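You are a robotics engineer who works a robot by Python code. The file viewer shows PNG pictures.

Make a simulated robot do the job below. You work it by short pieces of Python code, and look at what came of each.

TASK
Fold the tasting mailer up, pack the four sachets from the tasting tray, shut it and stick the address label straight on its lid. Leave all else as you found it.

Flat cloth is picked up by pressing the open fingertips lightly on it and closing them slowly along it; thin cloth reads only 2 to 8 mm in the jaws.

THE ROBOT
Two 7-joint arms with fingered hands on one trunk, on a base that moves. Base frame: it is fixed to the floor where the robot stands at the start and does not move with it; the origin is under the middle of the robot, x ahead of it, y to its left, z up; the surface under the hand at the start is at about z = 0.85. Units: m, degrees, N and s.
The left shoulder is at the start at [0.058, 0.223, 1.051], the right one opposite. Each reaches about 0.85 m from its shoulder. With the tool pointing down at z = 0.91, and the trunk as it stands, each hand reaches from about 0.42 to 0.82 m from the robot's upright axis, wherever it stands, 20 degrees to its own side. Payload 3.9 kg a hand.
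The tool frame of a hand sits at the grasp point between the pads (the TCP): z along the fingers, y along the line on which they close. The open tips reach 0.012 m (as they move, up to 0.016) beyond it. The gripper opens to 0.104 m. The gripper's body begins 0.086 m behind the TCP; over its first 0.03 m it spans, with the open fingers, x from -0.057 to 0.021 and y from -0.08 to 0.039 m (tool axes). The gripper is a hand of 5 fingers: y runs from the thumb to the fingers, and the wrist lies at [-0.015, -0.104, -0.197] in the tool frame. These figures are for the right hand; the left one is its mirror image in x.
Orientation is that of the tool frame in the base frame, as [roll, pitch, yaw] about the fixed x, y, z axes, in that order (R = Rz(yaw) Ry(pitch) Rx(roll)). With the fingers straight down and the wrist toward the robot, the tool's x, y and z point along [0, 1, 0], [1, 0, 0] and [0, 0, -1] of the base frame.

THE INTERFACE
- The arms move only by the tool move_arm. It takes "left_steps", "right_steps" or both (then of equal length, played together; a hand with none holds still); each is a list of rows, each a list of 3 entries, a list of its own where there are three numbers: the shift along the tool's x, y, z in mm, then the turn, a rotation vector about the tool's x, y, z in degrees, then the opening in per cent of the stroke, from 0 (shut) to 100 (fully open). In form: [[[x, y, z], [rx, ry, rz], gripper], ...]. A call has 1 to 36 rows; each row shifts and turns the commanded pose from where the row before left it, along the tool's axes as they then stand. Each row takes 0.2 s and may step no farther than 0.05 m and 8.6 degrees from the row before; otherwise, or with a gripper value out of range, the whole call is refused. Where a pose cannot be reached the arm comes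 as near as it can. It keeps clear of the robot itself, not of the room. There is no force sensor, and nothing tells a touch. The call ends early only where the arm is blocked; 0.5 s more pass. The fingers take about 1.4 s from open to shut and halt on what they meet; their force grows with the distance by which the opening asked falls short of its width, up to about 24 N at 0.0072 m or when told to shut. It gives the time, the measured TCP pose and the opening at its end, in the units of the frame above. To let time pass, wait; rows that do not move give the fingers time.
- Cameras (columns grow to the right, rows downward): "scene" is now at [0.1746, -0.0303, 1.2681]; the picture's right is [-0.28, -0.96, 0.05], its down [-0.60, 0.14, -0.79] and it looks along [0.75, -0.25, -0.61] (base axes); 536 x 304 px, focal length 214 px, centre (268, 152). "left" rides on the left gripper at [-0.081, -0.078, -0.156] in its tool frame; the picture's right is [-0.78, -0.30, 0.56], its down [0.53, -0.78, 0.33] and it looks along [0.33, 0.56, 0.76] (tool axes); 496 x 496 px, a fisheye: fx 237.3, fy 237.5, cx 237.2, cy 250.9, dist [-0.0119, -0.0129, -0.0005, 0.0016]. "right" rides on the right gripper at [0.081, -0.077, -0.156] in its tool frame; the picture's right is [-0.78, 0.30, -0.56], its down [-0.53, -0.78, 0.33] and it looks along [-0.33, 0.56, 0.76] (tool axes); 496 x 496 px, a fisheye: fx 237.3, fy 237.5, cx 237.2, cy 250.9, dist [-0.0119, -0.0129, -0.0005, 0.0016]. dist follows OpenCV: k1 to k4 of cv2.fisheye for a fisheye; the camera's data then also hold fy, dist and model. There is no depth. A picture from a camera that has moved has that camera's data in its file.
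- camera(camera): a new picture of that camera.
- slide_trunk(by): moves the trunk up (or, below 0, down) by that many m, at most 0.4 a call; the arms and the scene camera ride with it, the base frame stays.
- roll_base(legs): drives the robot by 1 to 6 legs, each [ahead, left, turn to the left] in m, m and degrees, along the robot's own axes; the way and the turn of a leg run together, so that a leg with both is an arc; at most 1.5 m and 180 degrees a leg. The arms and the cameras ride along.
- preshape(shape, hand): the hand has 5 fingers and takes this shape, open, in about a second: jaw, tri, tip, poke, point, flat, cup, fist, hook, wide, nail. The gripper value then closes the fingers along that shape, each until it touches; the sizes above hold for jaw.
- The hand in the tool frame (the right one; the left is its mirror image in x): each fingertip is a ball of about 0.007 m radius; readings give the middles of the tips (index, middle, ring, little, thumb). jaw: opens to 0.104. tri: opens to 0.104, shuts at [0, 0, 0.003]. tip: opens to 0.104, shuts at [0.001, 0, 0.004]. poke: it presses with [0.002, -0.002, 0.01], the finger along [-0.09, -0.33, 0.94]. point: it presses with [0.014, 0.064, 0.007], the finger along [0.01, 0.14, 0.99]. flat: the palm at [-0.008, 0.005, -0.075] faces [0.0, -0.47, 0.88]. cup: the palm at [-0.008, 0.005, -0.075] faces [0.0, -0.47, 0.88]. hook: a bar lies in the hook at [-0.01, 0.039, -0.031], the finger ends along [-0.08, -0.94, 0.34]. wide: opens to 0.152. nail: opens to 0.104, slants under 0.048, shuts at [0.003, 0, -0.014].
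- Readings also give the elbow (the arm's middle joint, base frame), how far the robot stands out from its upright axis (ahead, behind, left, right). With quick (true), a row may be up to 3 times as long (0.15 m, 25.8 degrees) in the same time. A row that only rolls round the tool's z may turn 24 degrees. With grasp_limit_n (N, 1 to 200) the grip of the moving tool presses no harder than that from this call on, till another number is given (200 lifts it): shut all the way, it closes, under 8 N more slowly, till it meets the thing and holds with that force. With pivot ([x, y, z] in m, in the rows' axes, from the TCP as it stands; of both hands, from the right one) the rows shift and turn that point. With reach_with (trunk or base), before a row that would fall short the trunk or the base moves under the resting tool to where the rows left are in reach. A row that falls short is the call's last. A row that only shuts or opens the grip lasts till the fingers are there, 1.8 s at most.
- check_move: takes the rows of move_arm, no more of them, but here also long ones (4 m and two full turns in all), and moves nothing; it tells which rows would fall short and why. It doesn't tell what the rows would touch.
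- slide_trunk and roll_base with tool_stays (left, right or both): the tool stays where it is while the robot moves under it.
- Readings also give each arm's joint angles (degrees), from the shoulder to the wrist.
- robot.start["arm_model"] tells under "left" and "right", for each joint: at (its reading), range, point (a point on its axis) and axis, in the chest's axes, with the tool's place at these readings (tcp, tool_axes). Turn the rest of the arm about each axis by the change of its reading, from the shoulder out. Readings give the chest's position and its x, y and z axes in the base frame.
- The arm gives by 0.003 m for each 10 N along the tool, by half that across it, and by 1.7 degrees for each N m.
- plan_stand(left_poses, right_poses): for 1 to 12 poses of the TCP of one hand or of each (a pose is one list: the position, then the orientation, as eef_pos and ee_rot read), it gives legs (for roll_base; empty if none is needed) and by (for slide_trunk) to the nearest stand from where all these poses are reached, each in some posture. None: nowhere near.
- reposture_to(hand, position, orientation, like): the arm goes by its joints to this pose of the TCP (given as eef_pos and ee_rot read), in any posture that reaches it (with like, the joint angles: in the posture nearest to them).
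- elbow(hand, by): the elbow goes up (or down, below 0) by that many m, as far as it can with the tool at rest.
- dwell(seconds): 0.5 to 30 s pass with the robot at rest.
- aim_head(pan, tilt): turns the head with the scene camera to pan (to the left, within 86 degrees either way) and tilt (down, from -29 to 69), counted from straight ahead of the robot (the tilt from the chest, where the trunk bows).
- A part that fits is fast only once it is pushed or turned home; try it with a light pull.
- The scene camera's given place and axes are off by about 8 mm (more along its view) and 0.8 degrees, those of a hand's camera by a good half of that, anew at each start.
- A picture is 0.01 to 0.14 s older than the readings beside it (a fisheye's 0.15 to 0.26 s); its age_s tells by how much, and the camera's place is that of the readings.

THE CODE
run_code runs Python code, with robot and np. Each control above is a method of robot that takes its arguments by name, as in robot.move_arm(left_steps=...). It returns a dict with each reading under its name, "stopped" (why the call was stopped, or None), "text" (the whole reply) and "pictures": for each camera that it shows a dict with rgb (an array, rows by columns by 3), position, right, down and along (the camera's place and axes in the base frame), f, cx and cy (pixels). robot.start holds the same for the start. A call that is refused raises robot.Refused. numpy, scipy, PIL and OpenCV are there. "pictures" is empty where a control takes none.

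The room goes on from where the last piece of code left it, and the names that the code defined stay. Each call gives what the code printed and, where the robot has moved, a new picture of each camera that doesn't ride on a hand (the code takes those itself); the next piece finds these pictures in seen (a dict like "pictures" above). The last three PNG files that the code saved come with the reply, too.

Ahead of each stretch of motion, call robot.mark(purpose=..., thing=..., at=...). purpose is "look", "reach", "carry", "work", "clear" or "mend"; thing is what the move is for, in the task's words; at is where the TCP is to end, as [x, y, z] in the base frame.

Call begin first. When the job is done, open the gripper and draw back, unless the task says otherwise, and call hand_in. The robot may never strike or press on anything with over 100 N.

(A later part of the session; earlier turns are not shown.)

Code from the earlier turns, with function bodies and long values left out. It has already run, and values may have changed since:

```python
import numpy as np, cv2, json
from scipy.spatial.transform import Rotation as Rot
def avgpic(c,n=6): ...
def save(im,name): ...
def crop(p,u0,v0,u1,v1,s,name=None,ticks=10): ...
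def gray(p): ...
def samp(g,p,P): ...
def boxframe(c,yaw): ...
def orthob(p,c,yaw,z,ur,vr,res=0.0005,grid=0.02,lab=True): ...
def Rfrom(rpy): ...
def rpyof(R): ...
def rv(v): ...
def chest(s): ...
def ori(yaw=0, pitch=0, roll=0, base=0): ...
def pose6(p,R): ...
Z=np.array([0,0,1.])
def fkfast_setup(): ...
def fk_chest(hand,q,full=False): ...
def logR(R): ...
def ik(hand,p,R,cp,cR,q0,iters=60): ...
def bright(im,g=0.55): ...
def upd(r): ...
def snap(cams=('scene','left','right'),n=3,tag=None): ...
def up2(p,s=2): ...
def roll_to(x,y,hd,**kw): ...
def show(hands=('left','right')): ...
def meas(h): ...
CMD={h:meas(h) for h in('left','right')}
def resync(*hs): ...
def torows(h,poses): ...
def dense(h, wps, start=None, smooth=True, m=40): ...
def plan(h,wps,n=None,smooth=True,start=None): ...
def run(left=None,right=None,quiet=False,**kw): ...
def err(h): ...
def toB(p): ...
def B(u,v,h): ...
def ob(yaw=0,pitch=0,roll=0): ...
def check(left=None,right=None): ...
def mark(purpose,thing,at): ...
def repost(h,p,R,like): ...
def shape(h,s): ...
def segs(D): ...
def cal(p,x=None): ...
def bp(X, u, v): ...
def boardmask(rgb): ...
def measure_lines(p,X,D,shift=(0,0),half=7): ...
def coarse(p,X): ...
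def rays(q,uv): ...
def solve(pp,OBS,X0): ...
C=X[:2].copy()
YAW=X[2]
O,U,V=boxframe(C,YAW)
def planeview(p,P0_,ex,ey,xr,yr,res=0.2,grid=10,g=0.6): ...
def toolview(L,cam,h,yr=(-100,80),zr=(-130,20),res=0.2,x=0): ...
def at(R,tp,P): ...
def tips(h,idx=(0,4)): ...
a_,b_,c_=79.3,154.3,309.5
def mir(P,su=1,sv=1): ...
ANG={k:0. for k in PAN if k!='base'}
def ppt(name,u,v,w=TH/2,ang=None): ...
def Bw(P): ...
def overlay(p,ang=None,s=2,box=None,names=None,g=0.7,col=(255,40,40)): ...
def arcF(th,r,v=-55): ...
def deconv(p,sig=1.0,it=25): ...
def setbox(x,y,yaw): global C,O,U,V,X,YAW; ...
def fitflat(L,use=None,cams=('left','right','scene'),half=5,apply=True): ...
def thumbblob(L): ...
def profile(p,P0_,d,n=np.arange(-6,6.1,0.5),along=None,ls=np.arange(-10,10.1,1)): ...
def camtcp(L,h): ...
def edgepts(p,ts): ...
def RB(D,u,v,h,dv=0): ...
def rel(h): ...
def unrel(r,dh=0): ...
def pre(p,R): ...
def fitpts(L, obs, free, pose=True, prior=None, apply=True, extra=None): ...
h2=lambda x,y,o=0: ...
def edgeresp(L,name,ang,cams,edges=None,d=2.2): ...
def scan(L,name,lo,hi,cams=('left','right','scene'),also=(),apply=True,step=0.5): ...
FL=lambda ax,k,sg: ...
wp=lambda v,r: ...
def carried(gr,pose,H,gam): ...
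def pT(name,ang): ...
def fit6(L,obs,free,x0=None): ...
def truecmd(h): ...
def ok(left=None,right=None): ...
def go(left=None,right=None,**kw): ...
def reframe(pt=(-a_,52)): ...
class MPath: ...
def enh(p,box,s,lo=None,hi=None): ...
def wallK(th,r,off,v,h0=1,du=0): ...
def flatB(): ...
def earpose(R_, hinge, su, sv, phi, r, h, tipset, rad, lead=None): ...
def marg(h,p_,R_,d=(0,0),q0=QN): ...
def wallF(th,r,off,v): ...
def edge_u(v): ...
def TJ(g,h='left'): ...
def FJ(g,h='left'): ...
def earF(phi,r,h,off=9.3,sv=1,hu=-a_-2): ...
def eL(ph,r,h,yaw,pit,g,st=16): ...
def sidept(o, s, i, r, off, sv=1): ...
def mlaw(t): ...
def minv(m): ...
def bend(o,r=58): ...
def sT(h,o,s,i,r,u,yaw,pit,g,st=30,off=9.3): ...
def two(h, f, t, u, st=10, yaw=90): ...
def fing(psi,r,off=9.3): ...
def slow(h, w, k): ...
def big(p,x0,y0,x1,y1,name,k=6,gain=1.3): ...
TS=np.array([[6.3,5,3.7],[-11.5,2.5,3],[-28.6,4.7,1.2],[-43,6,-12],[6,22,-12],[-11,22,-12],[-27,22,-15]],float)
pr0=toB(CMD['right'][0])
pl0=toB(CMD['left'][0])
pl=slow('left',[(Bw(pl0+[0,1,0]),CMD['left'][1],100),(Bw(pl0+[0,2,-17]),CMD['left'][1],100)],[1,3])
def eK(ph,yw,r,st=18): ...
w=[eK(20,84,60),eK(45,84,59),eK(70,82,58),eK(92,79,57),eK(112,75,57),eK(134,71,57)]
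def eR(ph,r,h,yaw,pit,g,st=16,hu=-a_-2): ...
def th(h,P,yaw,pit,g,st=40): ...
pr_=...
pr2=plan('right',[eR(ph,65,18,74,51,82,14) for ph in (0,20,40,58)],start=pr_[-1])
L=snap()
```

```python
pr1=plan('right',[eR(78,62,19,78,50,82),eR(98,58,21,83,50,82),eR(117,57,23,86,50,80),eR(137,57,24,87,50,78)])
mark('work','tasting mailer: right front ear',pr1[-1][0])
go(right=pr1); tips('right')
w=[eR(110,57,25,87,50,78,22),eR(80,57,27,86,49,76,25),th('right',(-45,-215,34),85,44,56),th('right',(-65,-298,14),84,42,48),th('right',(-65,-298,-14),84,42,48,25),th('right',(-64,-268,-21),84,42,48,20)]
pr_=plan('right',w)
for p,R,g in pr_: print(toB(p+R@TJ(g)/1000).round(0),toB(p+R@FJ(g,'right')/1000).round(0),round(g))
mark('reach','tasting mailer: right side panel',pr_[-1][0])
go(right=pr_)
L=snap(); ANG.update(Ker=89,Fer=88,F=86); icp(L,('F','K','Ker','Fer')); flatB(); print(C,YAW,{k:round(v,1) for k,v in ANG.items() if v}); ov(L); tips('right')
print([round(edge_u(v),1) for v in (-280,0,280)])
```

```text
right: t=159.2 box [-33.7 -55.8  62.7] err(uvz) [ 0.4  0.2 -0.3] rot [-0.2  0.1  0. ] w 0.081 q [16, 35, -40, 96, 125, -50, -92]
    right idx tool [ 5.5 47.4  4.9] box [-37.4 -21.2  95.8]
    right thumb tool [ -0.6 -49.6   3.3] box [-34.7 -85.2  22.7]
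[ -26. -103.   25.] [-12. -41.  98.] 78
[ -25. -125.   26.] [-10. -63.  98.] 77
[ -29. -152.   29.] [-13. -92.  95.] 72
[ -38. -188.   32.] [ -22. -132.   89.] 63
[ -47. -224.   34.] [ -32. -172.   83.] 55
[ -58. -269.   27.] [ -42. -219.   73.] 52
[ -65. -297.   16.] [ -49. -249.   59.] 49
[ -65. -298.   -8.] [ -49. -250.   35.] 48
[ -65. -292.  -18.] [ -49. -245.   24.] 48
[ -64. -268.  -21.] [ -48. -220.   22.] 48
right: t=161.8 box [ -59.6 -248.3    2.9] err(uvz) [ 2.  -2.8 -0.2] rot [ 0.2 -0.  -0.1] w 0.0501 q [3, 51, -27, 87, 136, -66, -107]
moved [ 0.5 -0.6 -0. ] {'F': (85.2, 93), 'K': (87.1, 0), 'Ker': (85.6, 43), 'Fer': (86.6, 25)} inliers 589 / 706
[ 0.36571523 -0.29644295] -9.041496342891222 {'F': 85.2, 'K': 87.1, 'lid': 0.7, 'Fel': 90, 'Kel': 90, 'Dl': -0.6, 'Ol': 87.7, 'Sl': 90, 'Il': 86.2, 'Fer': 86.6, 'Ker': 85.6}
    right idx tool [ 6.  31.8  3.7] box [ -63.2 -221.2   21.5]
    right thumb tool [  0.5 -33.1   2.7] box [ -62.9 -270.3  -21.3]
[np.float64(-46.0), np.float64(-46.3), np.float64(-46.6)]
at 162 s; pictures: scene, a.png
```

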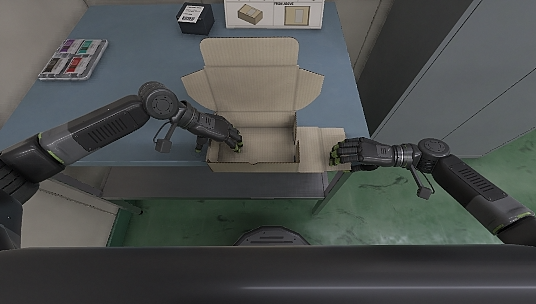

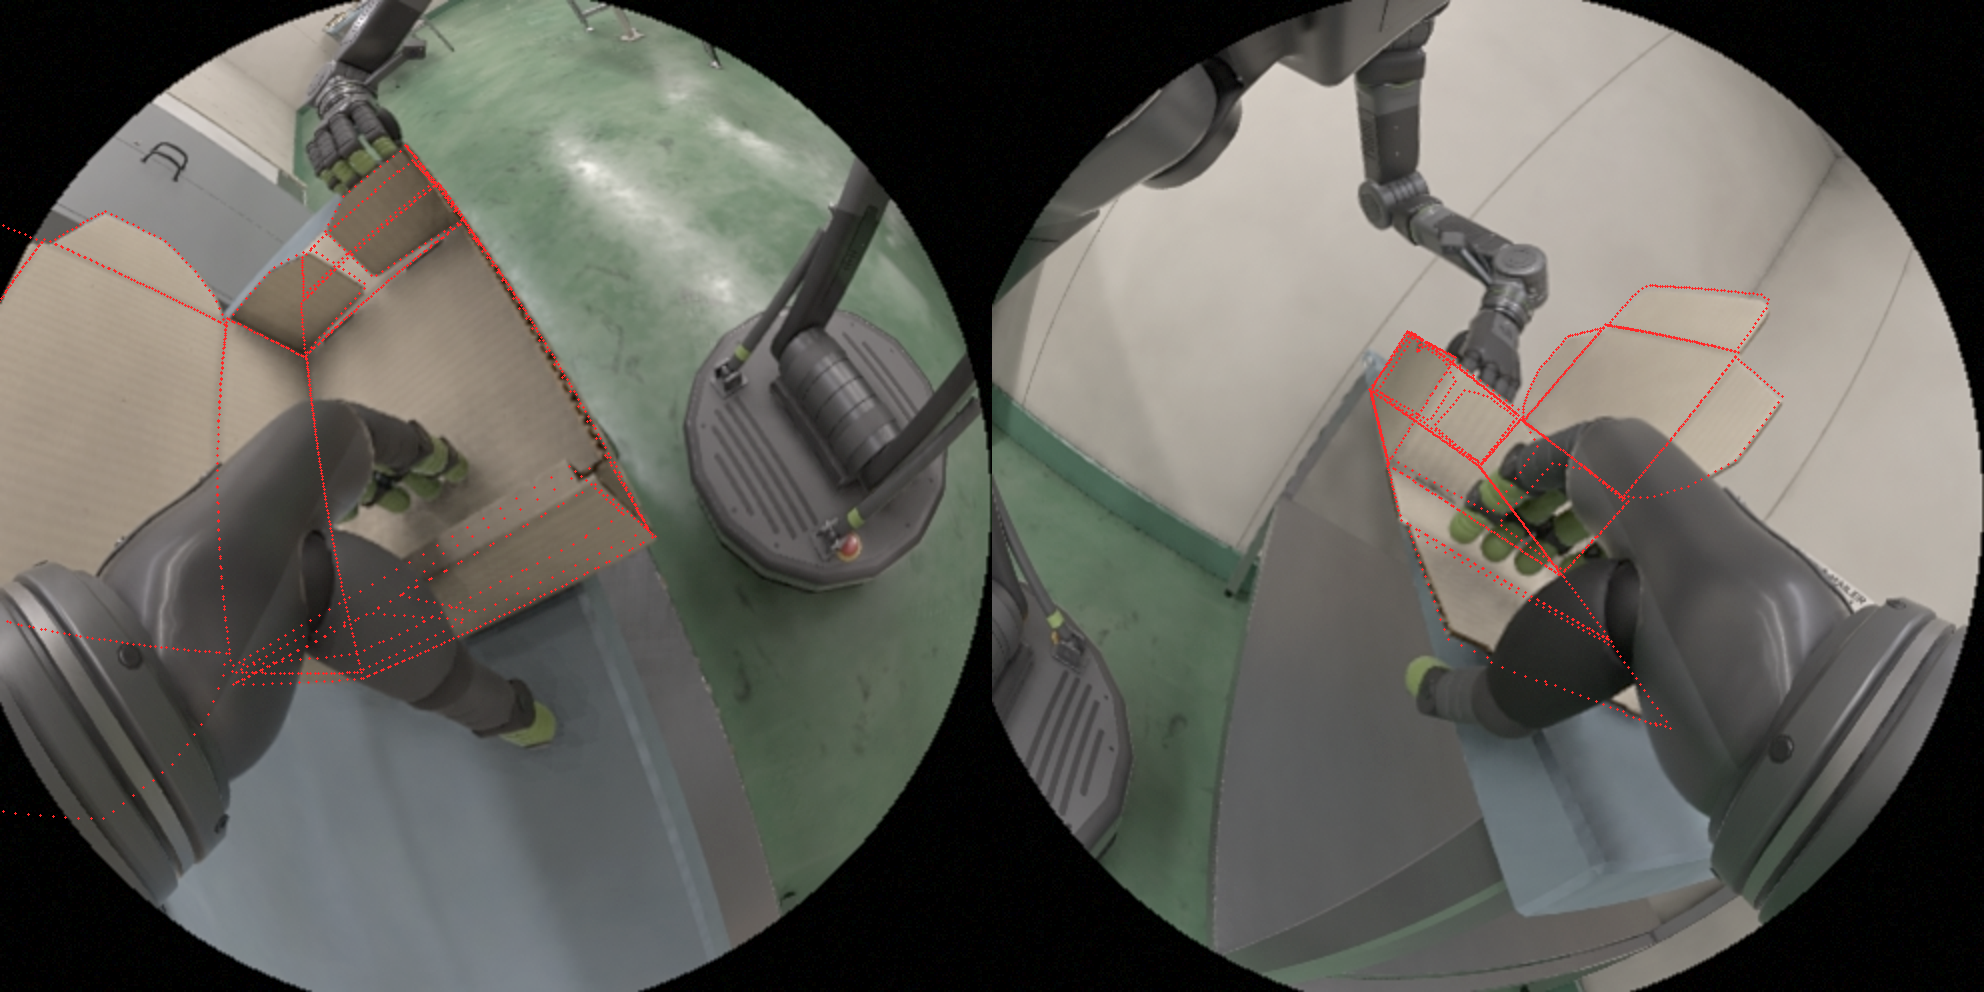

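```python
H='right'
wr=[sT(H,0,0,0,57,-63,-84,42,48,15),sT(H,15,6.5,5.7,56,-58,-85,42,44),sT(H,30,8.4,7.4,55,-51,-86,42,38),sT(H,45,10.3,9.2,55,-44,-87,41,32),
    sT(H,60,12.4,11,55,-37,-88,40,26),sT(H,75,16,13,55,-30,-89,39,22),sT(H,88,24,18,55,-25,-90,38,22,22),sT(H,90,34,30,55,-22,-90,37,22,18)]
pr_=plan('right',wr); print(len(pr_), toB(pr_[-1][0]), rpyof(pr_[-1][1]))
mark('work','tasting mailer: right side wall',pr_[-1][0])
go(right=pr_)
L=snap(); ANG.update(Or=89,Sr=33,Ir=29,Fer=90,Ker=90)
icp(L,('F','Or','Ir','K')); flatB(); print(C,YAW,{k:round(v,1) for k,v in ANG.items() if v}); ov(L); tips('right')
```

```text
12 [-22.         -60.16475938 132.13953922] [143.           0.         170.95850366]
right: t=164.7 box [-21.3 -62.5 132.7] err(uvz) [ 0.7 -2.3  0.6] rot [ 0.   0.  -0.1] w 0.0243 q [33, 42, -47, 107, 112, -49, -63]
moved [ 0.3 -4.5  0.2] {'F': (85.3, 92), 'Or': (94.2, 21), 'Ir': (26.2, 66), 'K': (87.1, 0)} inliers 422 / 465
[ 0.36534792 -0.30096936] -8.871823603269577 {'F': 85.3, 'K': 87.1, 'lid': 0.7, 'Fel': 90, 'Kel': 90, 'Dl': -0.6, 'Ol': 87.7, 'Sl': 90, 'Il': 86.2, 'Fer': 90, 'Ker': 90, 'Or': 94.2, 'Sr': 33, 'Ir': 26.2}
    right idx tool [ 5.4 18.   4. ] box [-27.1 -41.1 140.3]
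    right thumb tool [  0.  -21.2   3.4] box [-21.8 -72.8 117.2]
at 165 s; pictures: scene, a.png
```

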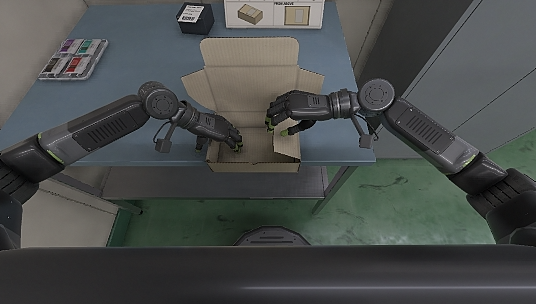

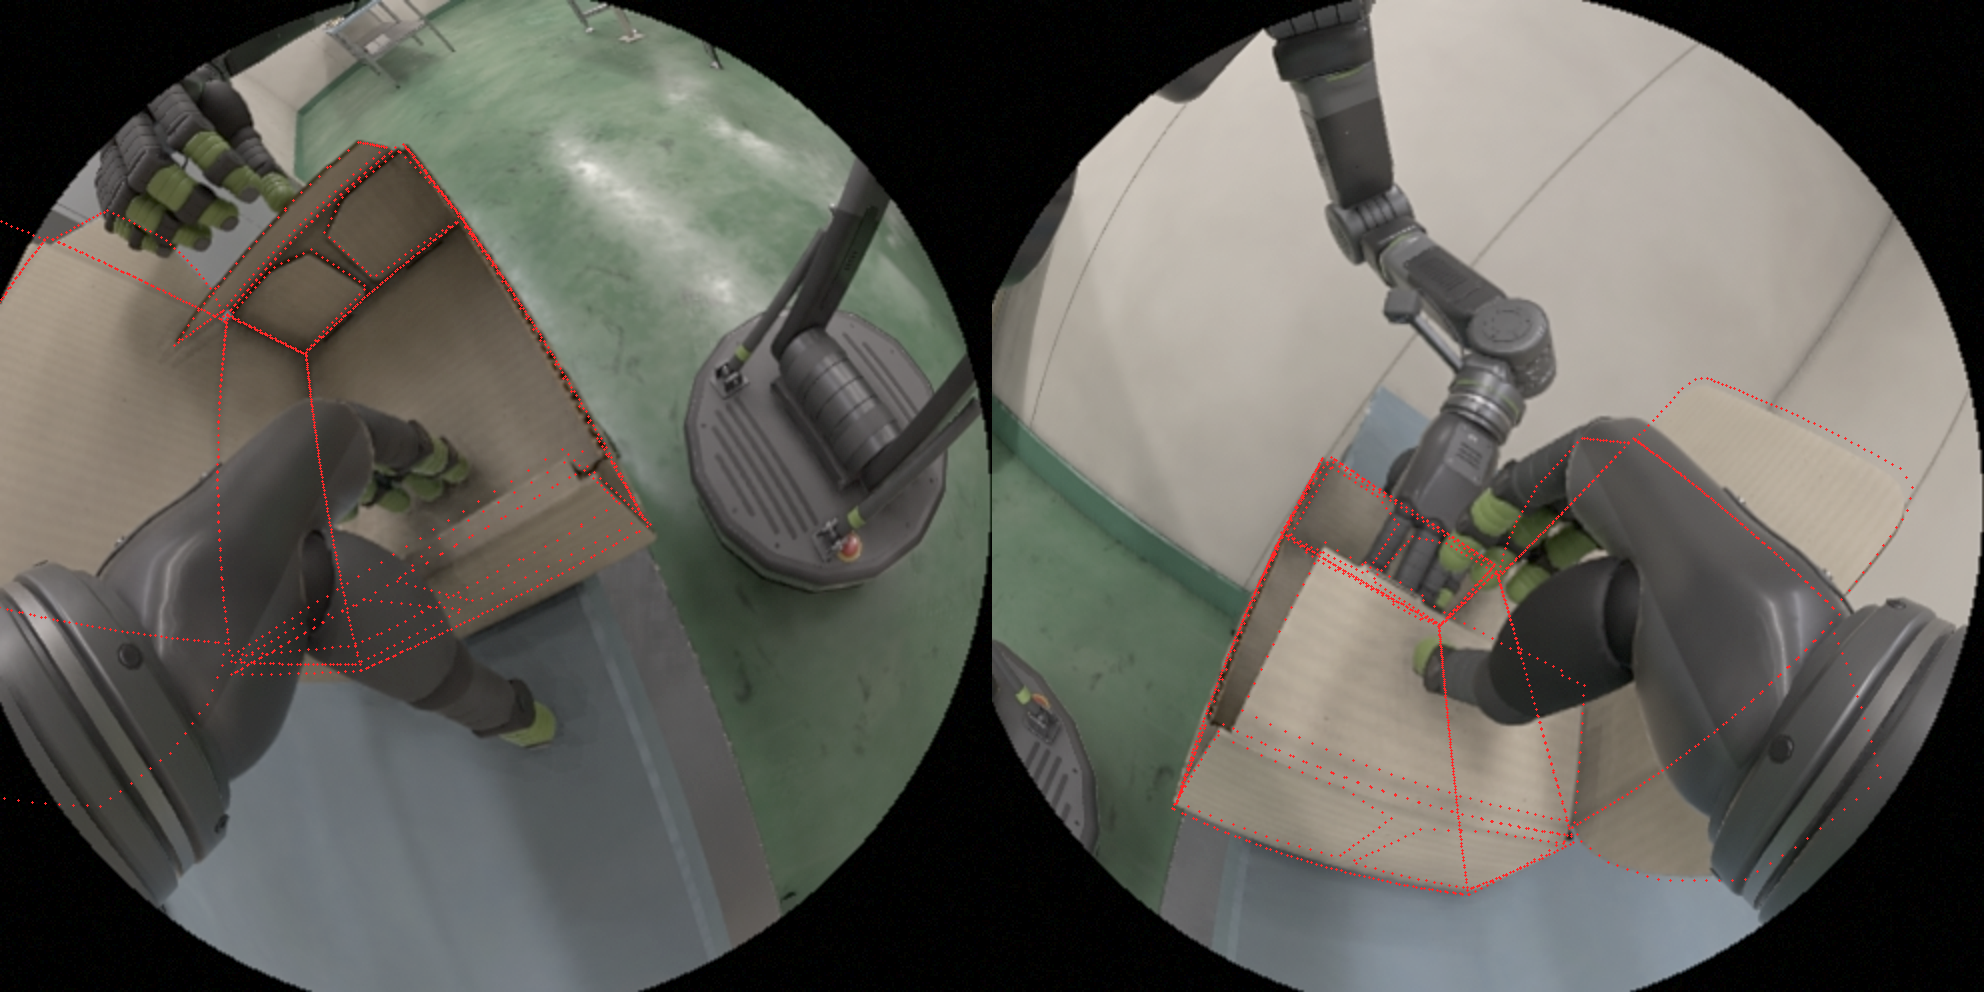

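```python
setbox(0.36571523,-0.29644295,-9.04)
def sh(w,d): return [(x[0]+d,)+tuple(x[1:]) for x in w]
w=[two(H,fing(156,57),fing(156,19),-22),two(H,fing(159,50),(126,93),-22),two(H,fing(165,48),(133,78),-22),two(H,fing(180,48),(132,66),-22),two(H,fing(200,50),(131,58),-22)]
pr_=slow(H,sh(w,V*0.002-Z*0.0007),[3,2,2,2,2])
mark('work','tasting mailer: right inner panel',pr_[-1][0])
go(right=pr_)
L=snap(); ANG.update(Or=89,Sr=58,Ir=58)
icp(L,('Or','Ir'),pose=False); flatB(); print(C,YAW,{k:round(v,1) for k,v in ANG.items() if v}); ov(L); tips('right')
```

```text
right: t=167.5 box [-20.8 -99.9  69.3] err(uvz) [ 1.2 -2.4  0. ] rot [-0.2 -0.4 -0.1] w 0.049 q [41, 44, -58, 108, 93, -53, -49]
moved [0. 0. 0.] {'Or': (88.5, 41), 'Ir': (56.1, 23)} inliers 387 / 493
[ 0.36571523 -0.29644295] -9.04 {'F': 85.3, 'K': 87.1, 'lid': 0.7, 'Fel': 90, 'Kel': 90, 'Dl': -0.6, 'Ol': 87.7, 'Sl': 90, 'Il': 86.2, 'Fer': 90, 'Ker': 90, 'Or': 88.5, 'Sr': 58, 'Ir': 56.1}
    right idx tool [ 6.3 30.5  4.1] box [-27.1 -69.4  73.6]
    right thumb tool [  0.1 -32.8   3. ] box [ -20.8 -130.6   57.5]
at 167 s; pictures: scene, a.png
```

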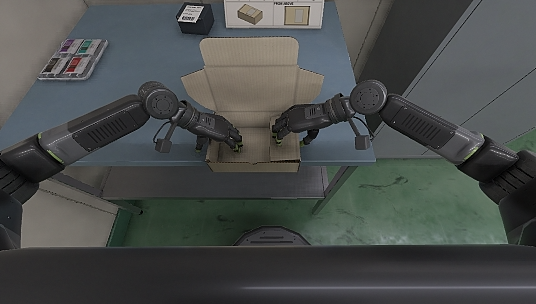

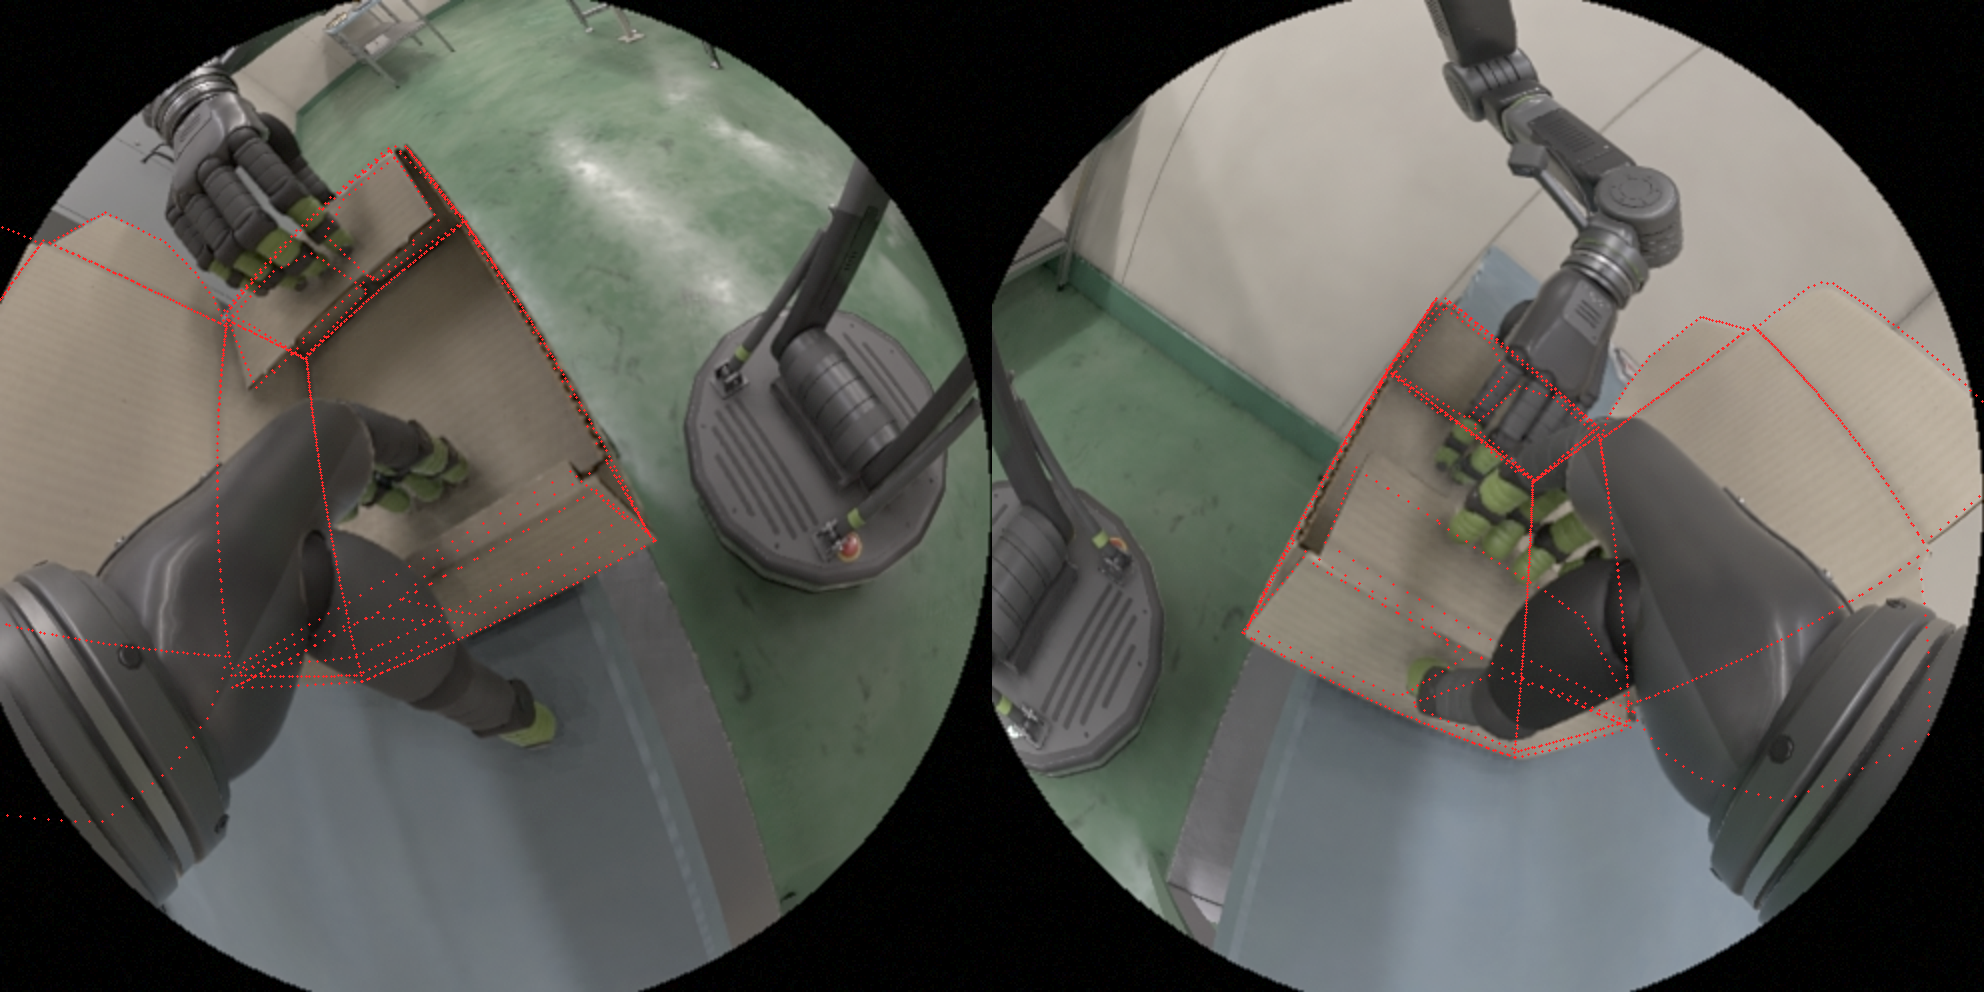

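```python
w=[two(H,fing(220,50),(130.5,51),-21),two(H,fing(238,50),(130.5,43),-20),two(H,fing(255,50),(130.5,35),-19)]
R=ob(90,0)
w+=[(B(-19,-116,34),R,13),(B(-19,-118.5,31),R,5),(B(-19,-119,31),R,0),(B(-19,-119,31),R,0)]
pr_=slow(H,sh(w,V*0.0015-Z*0.0005),[2,3,3,2,2,1,3])
mark('work','tasting mailer: right inner panel',pr_[-1][0])
go(right=pr_)
L=snap(); ANG.update(Or=90,Sr=90,Ir=90)
icp(L,('F','K')); flatB(); print(C,YAW,{k:round(v,1) for k,v in ANG.items() if v}); ov(L); tips('right',(0,1,2,4))
big(L['left'],90,60,270,220,'b.png')
```

```text
right: t=171.2 box [ -16.9 -114.8   35.7] err(uvz) [2.1 2.7 5.2] rot [ 0.5 -0.3 -0.1] w 0.0234 q [47, 41, -66, 106, 79, -61, -37]
moved [-0.7 -0.1  0.3] {'F': (86.3, 101), 'K': (87.4, 0)} inliers 426 / 483
[ 0.3650227  -0.29640101] -8.697345177288762 {'F': 86.3, 'K': 87.4, 'lid': 0.7, 'Fel': 90, 'Kel': 90, 'Dl': -0.6, 'Ol': 87.7, 'Sl': 90, 'Il': 86.2, 'Fer': 90, 'Ker': 90, 'Or': 90, 'Sr': 90, 'Ir': 90}
    right idx tool [ 5.6 16.6  2.6] box [-22.3 -98.   33.2]
    right mid tool [-11.4  17.4   3.3] box [ -5.3 -97.3  32.6]
    right ring tool [-26.5  18.7  -1. ] box [  9.7 -96.2  37. ]
    right thumb tool [  0.1 -15.8   1.2] box [ -17.1 -130.5   34.4]
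at 171 s; pictures: scene, a.png, b.png
```

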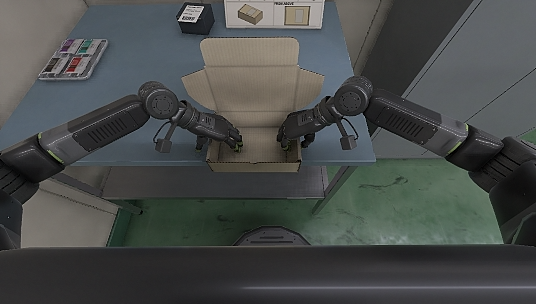

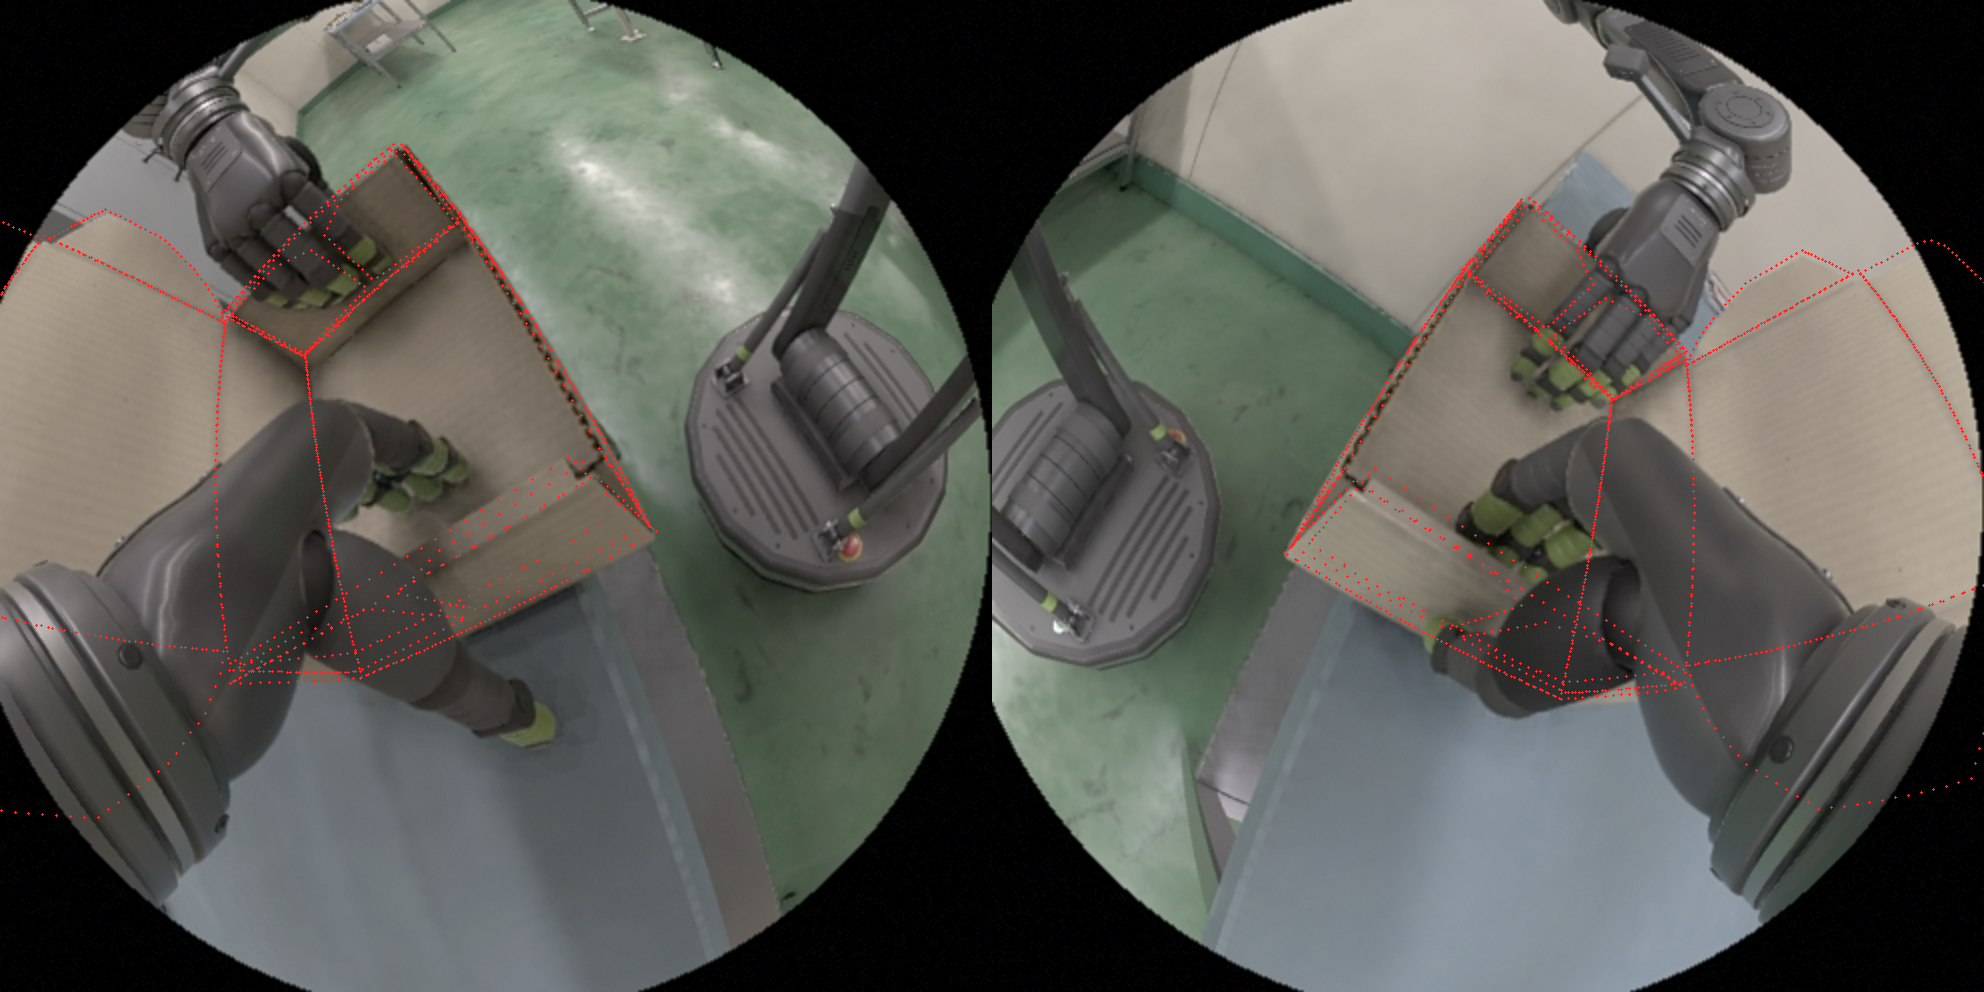

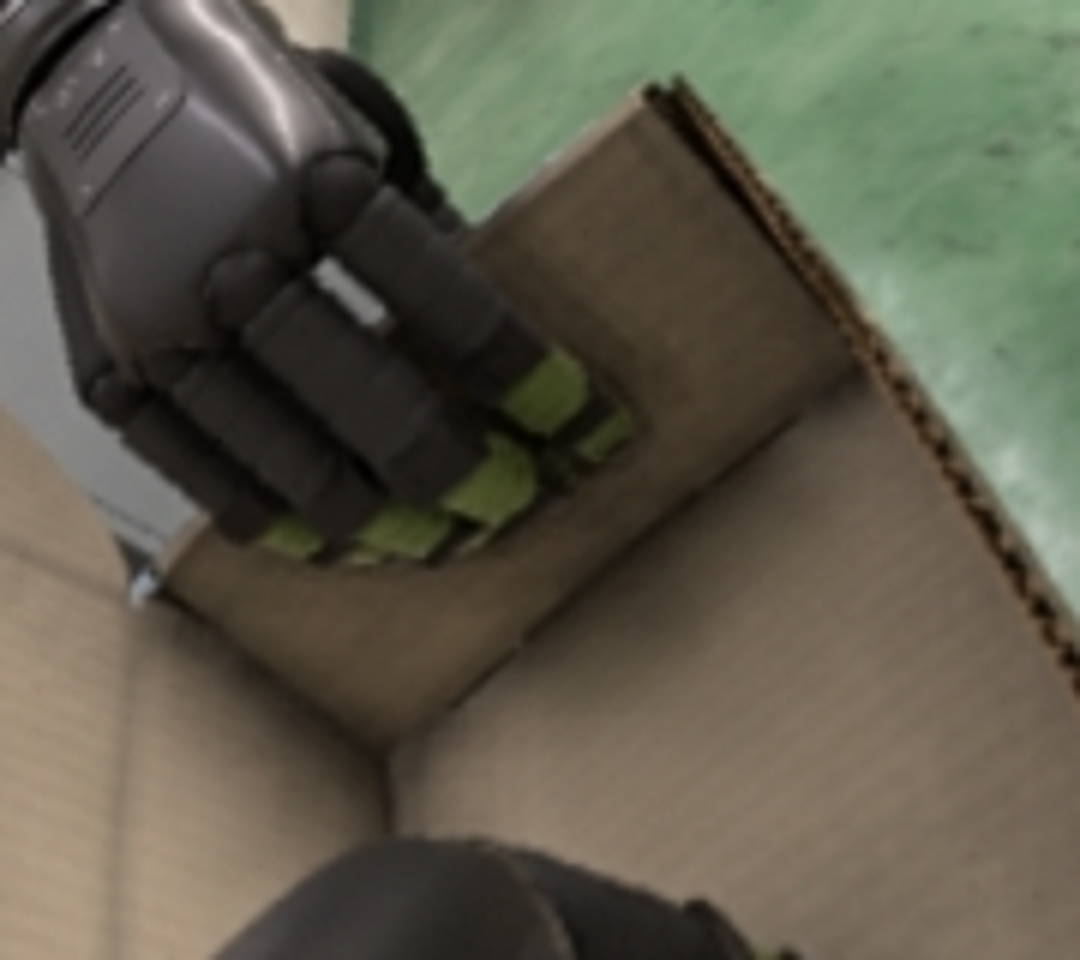

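```python
pr_=slow(H,[(B(-19,-119,38),R,0),(B(-19,-120.5,39),R,0),(B(-19,-120.5,39),R,0)],[2,1,2])
mark('work','tasting mailer: right inner panel',pr_[-1][0])
go(right=pr_)
L=snap(); ov(L); tips('right',(0,1,2,4))
big(L['left'],90,60,270,220,'b.png',gain=1.6)
```

```text
right: t=172.8 box [ -17.9 -120.6   36.5] err(uvz) [ 1.1 -0.1 -2.5] rot [ 0.2 -0.  -0.1] w 0.022 q [47, 42, -65, 107, 80, -61, -37]
    right idx tool [ 6.9 16.7  2.5] box [ -24.7 -103.8   34.1]
    right mid tool [-11.4  17.4   3.3] box [  -6.4 -103.3   33.3]
    right ring tool [-26.9  16.8  -0.3] box [   9.1 -104.    36.9]
    right thumb tool [ -0.1 -13.5   2. ] box [ -17.9 -134.1   34.5]
at 173 s; pictures: scene, a.png, b.png
```

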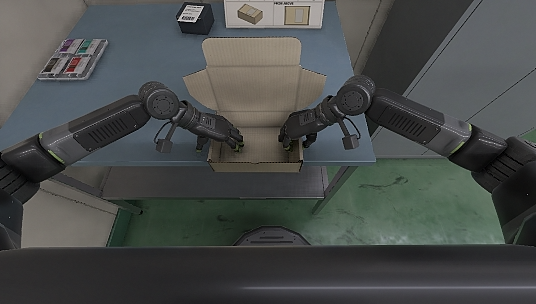

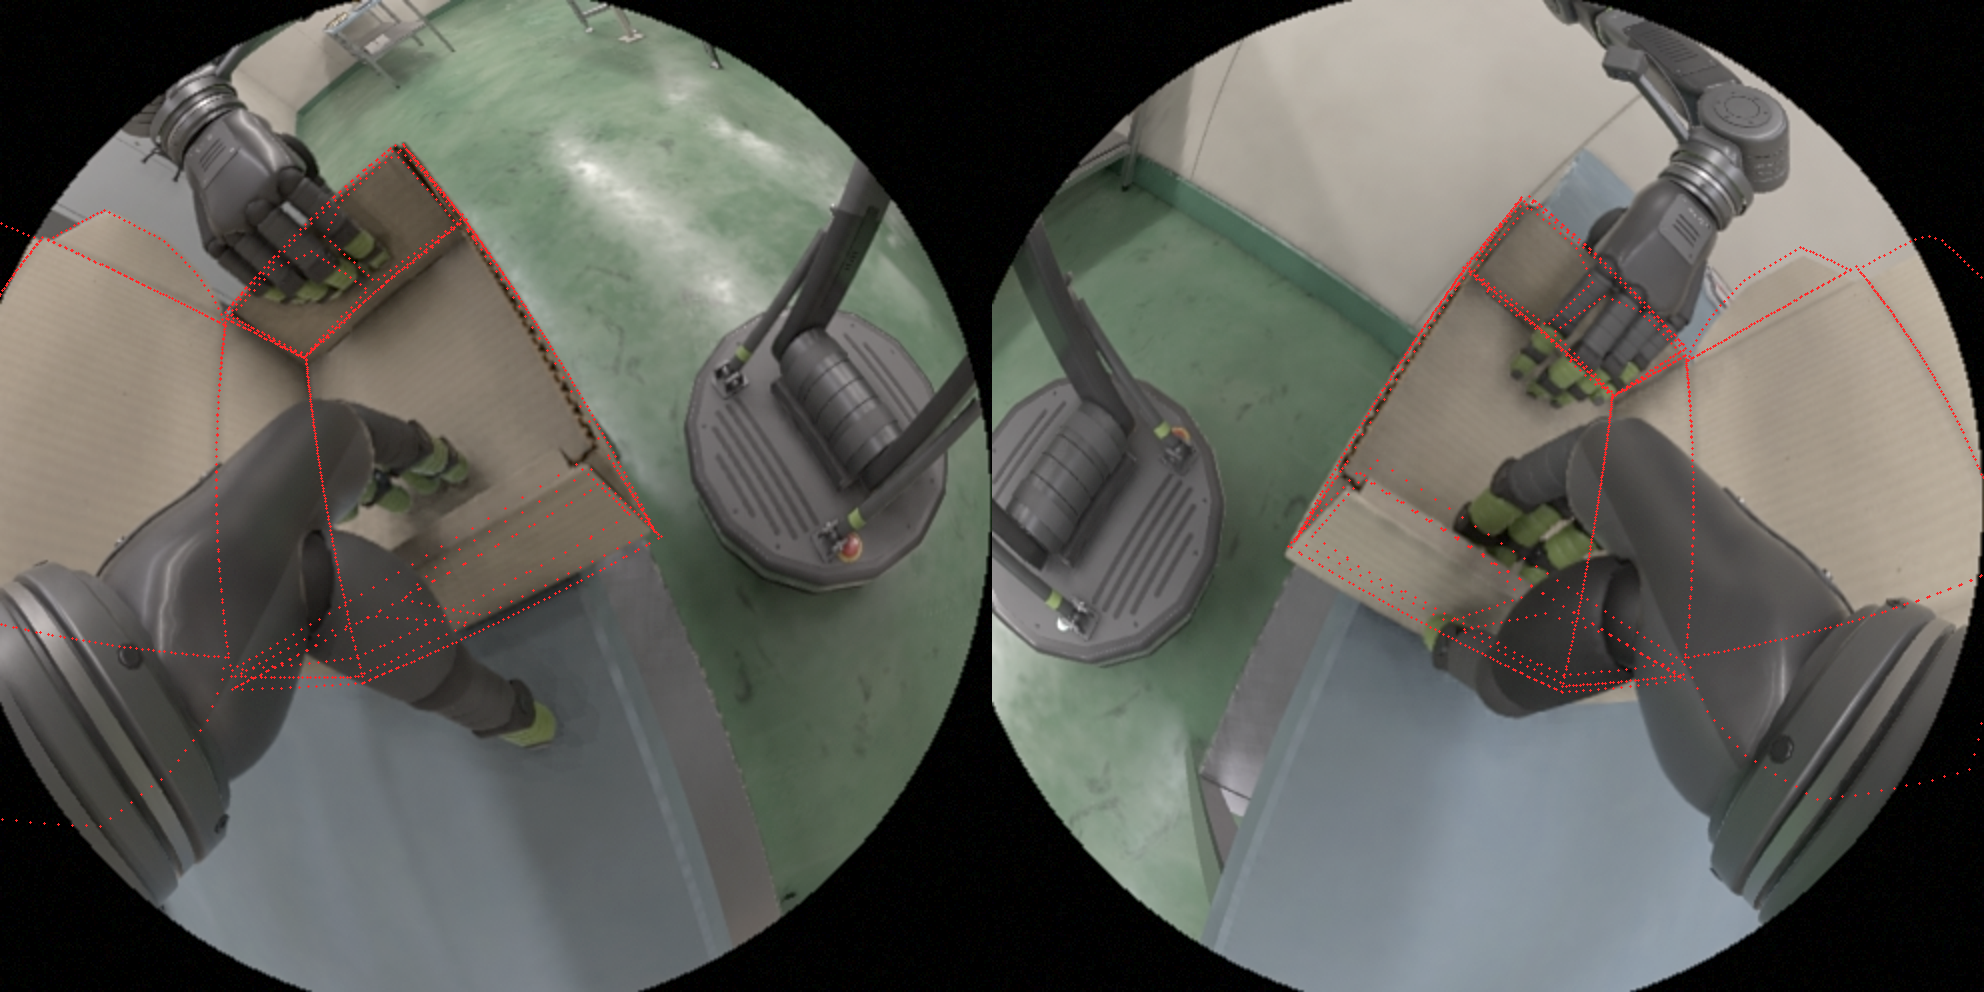

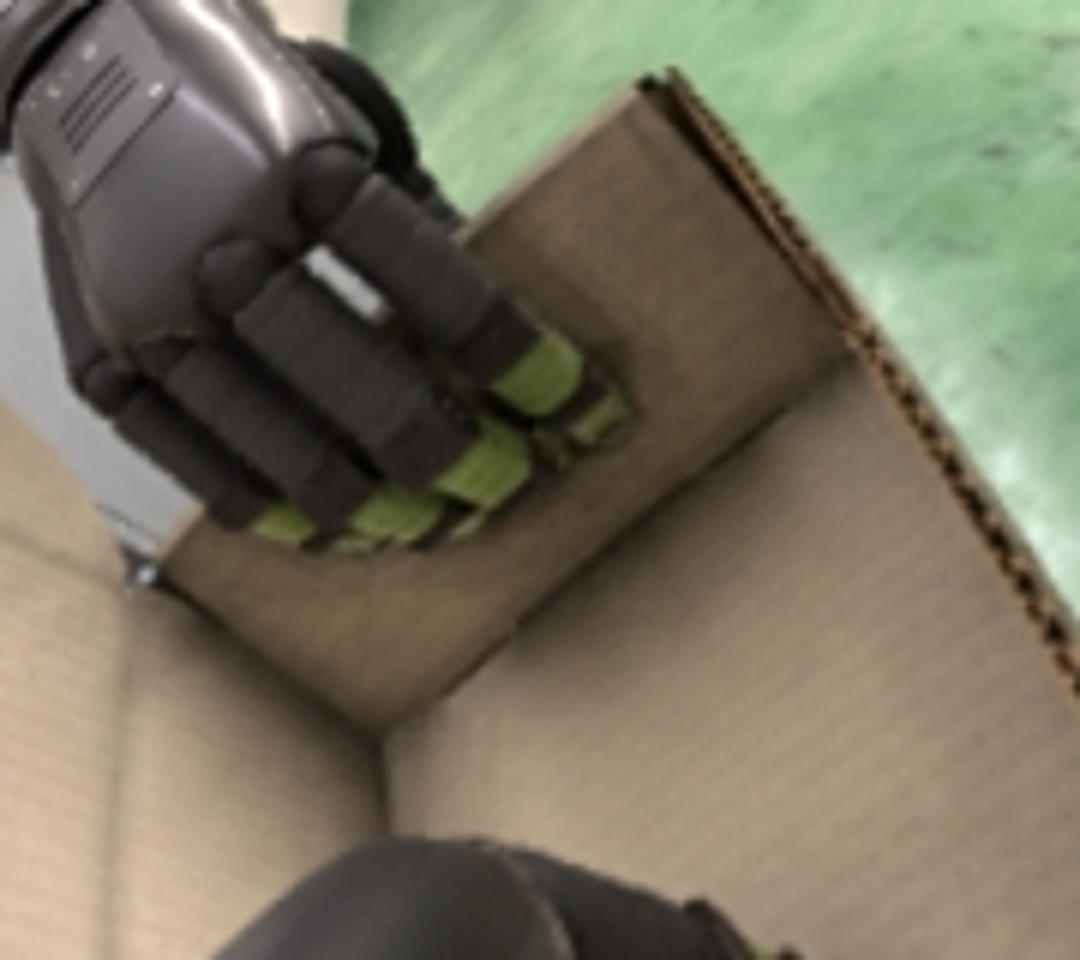

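```python
ANG.update(Or=91,Sr=86,Ir=82)
icp(L,('F','K'),names=['base','F','K','lid','T','Dl','Dr','Ol']); flatB(); print(C,YAW); tips('right'); tips('left'); truecmd('left'); truecmd('right')
p0,R0=CMD['right']; b0=toB(p0); print(b0.round(1))
hinge=B(b0[0],-123.5,2.5)
def tilt(a,dz=0):
    Ra=Rot.from_rotvec(U*np.radians(a)).as_matrix()   # + : top goes to -v (outward on the right)
    return (hinge+Ra@(p0+Z*dz/1000-hinge),Ra@R0,0)
pr_=slow(H,[tilt(5,-2),tilt(11,-2),tilt(11,-2)],[2,2,2]); print(toB(pr_[-1][0]).round(1),(pr_[-1][1][:,2]@V))
mark('mend','tasting mailer: right inner panel',pr_[-1][0])
go(right=pr_)
L=snap(); ov(L); tips('right',(0,1,2,4))
big(L['left'],90,60,270,220,'b.png',gain=1.6)
```

```text
moved [-0.2 -5.1 -0.4] {'F': (86.9, 111), 'K': (87.2, 0)} inliers 368 / 374
[ 0.36403843 -0.30141118] -9.109191130926588
    right idx tool [ 6.9 16.7  2.5] box [-23.7 -98.9  34.1]
    right thumb tool [ -0.1 -13.5   2. ] box [ -16.7 -129.1   34.5]
    left idx tool [-6.1 58.1  3.5] box [-15.4  55.7  10.7]
    left thumb tool [  0.1 -59.9   2. ] box [-15.8 173.3  22.3]
left every row is in reach cmd-meas [ 0.7  3.9 -9.9]
right every row is in reach cmd-meas [-0.7 -0.8  2.2]
[ -18.  -115.5   39. ]
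[ -18.  -122.3   37.9] 0.19080899537654483
right: t=174.5 box [ -16.2 -122.8   35.5] err(uvz) [ 1.8 -0.5 -2.4] rot [-0.   0.   0.3] w 0.0145 q [40, 46, -60, 105, 92, -54, -52]
    right idx tool [ 4.6 10.7  3.1] box [ -20.9 -111.7   34.5]
    right mid tool [-9.9 11.8  2.7] box [  -6.4 -110.6   35.1]
    right ring tool [-27.7  13.5  -1.6] box [  11.4 -109.7   39.6]
    right thumb tool [ 0.4 -6.7 -0.2] box [ -16.6 -129.4   34.4]
at 175 s; pictures: scene, a.png, b.png
```

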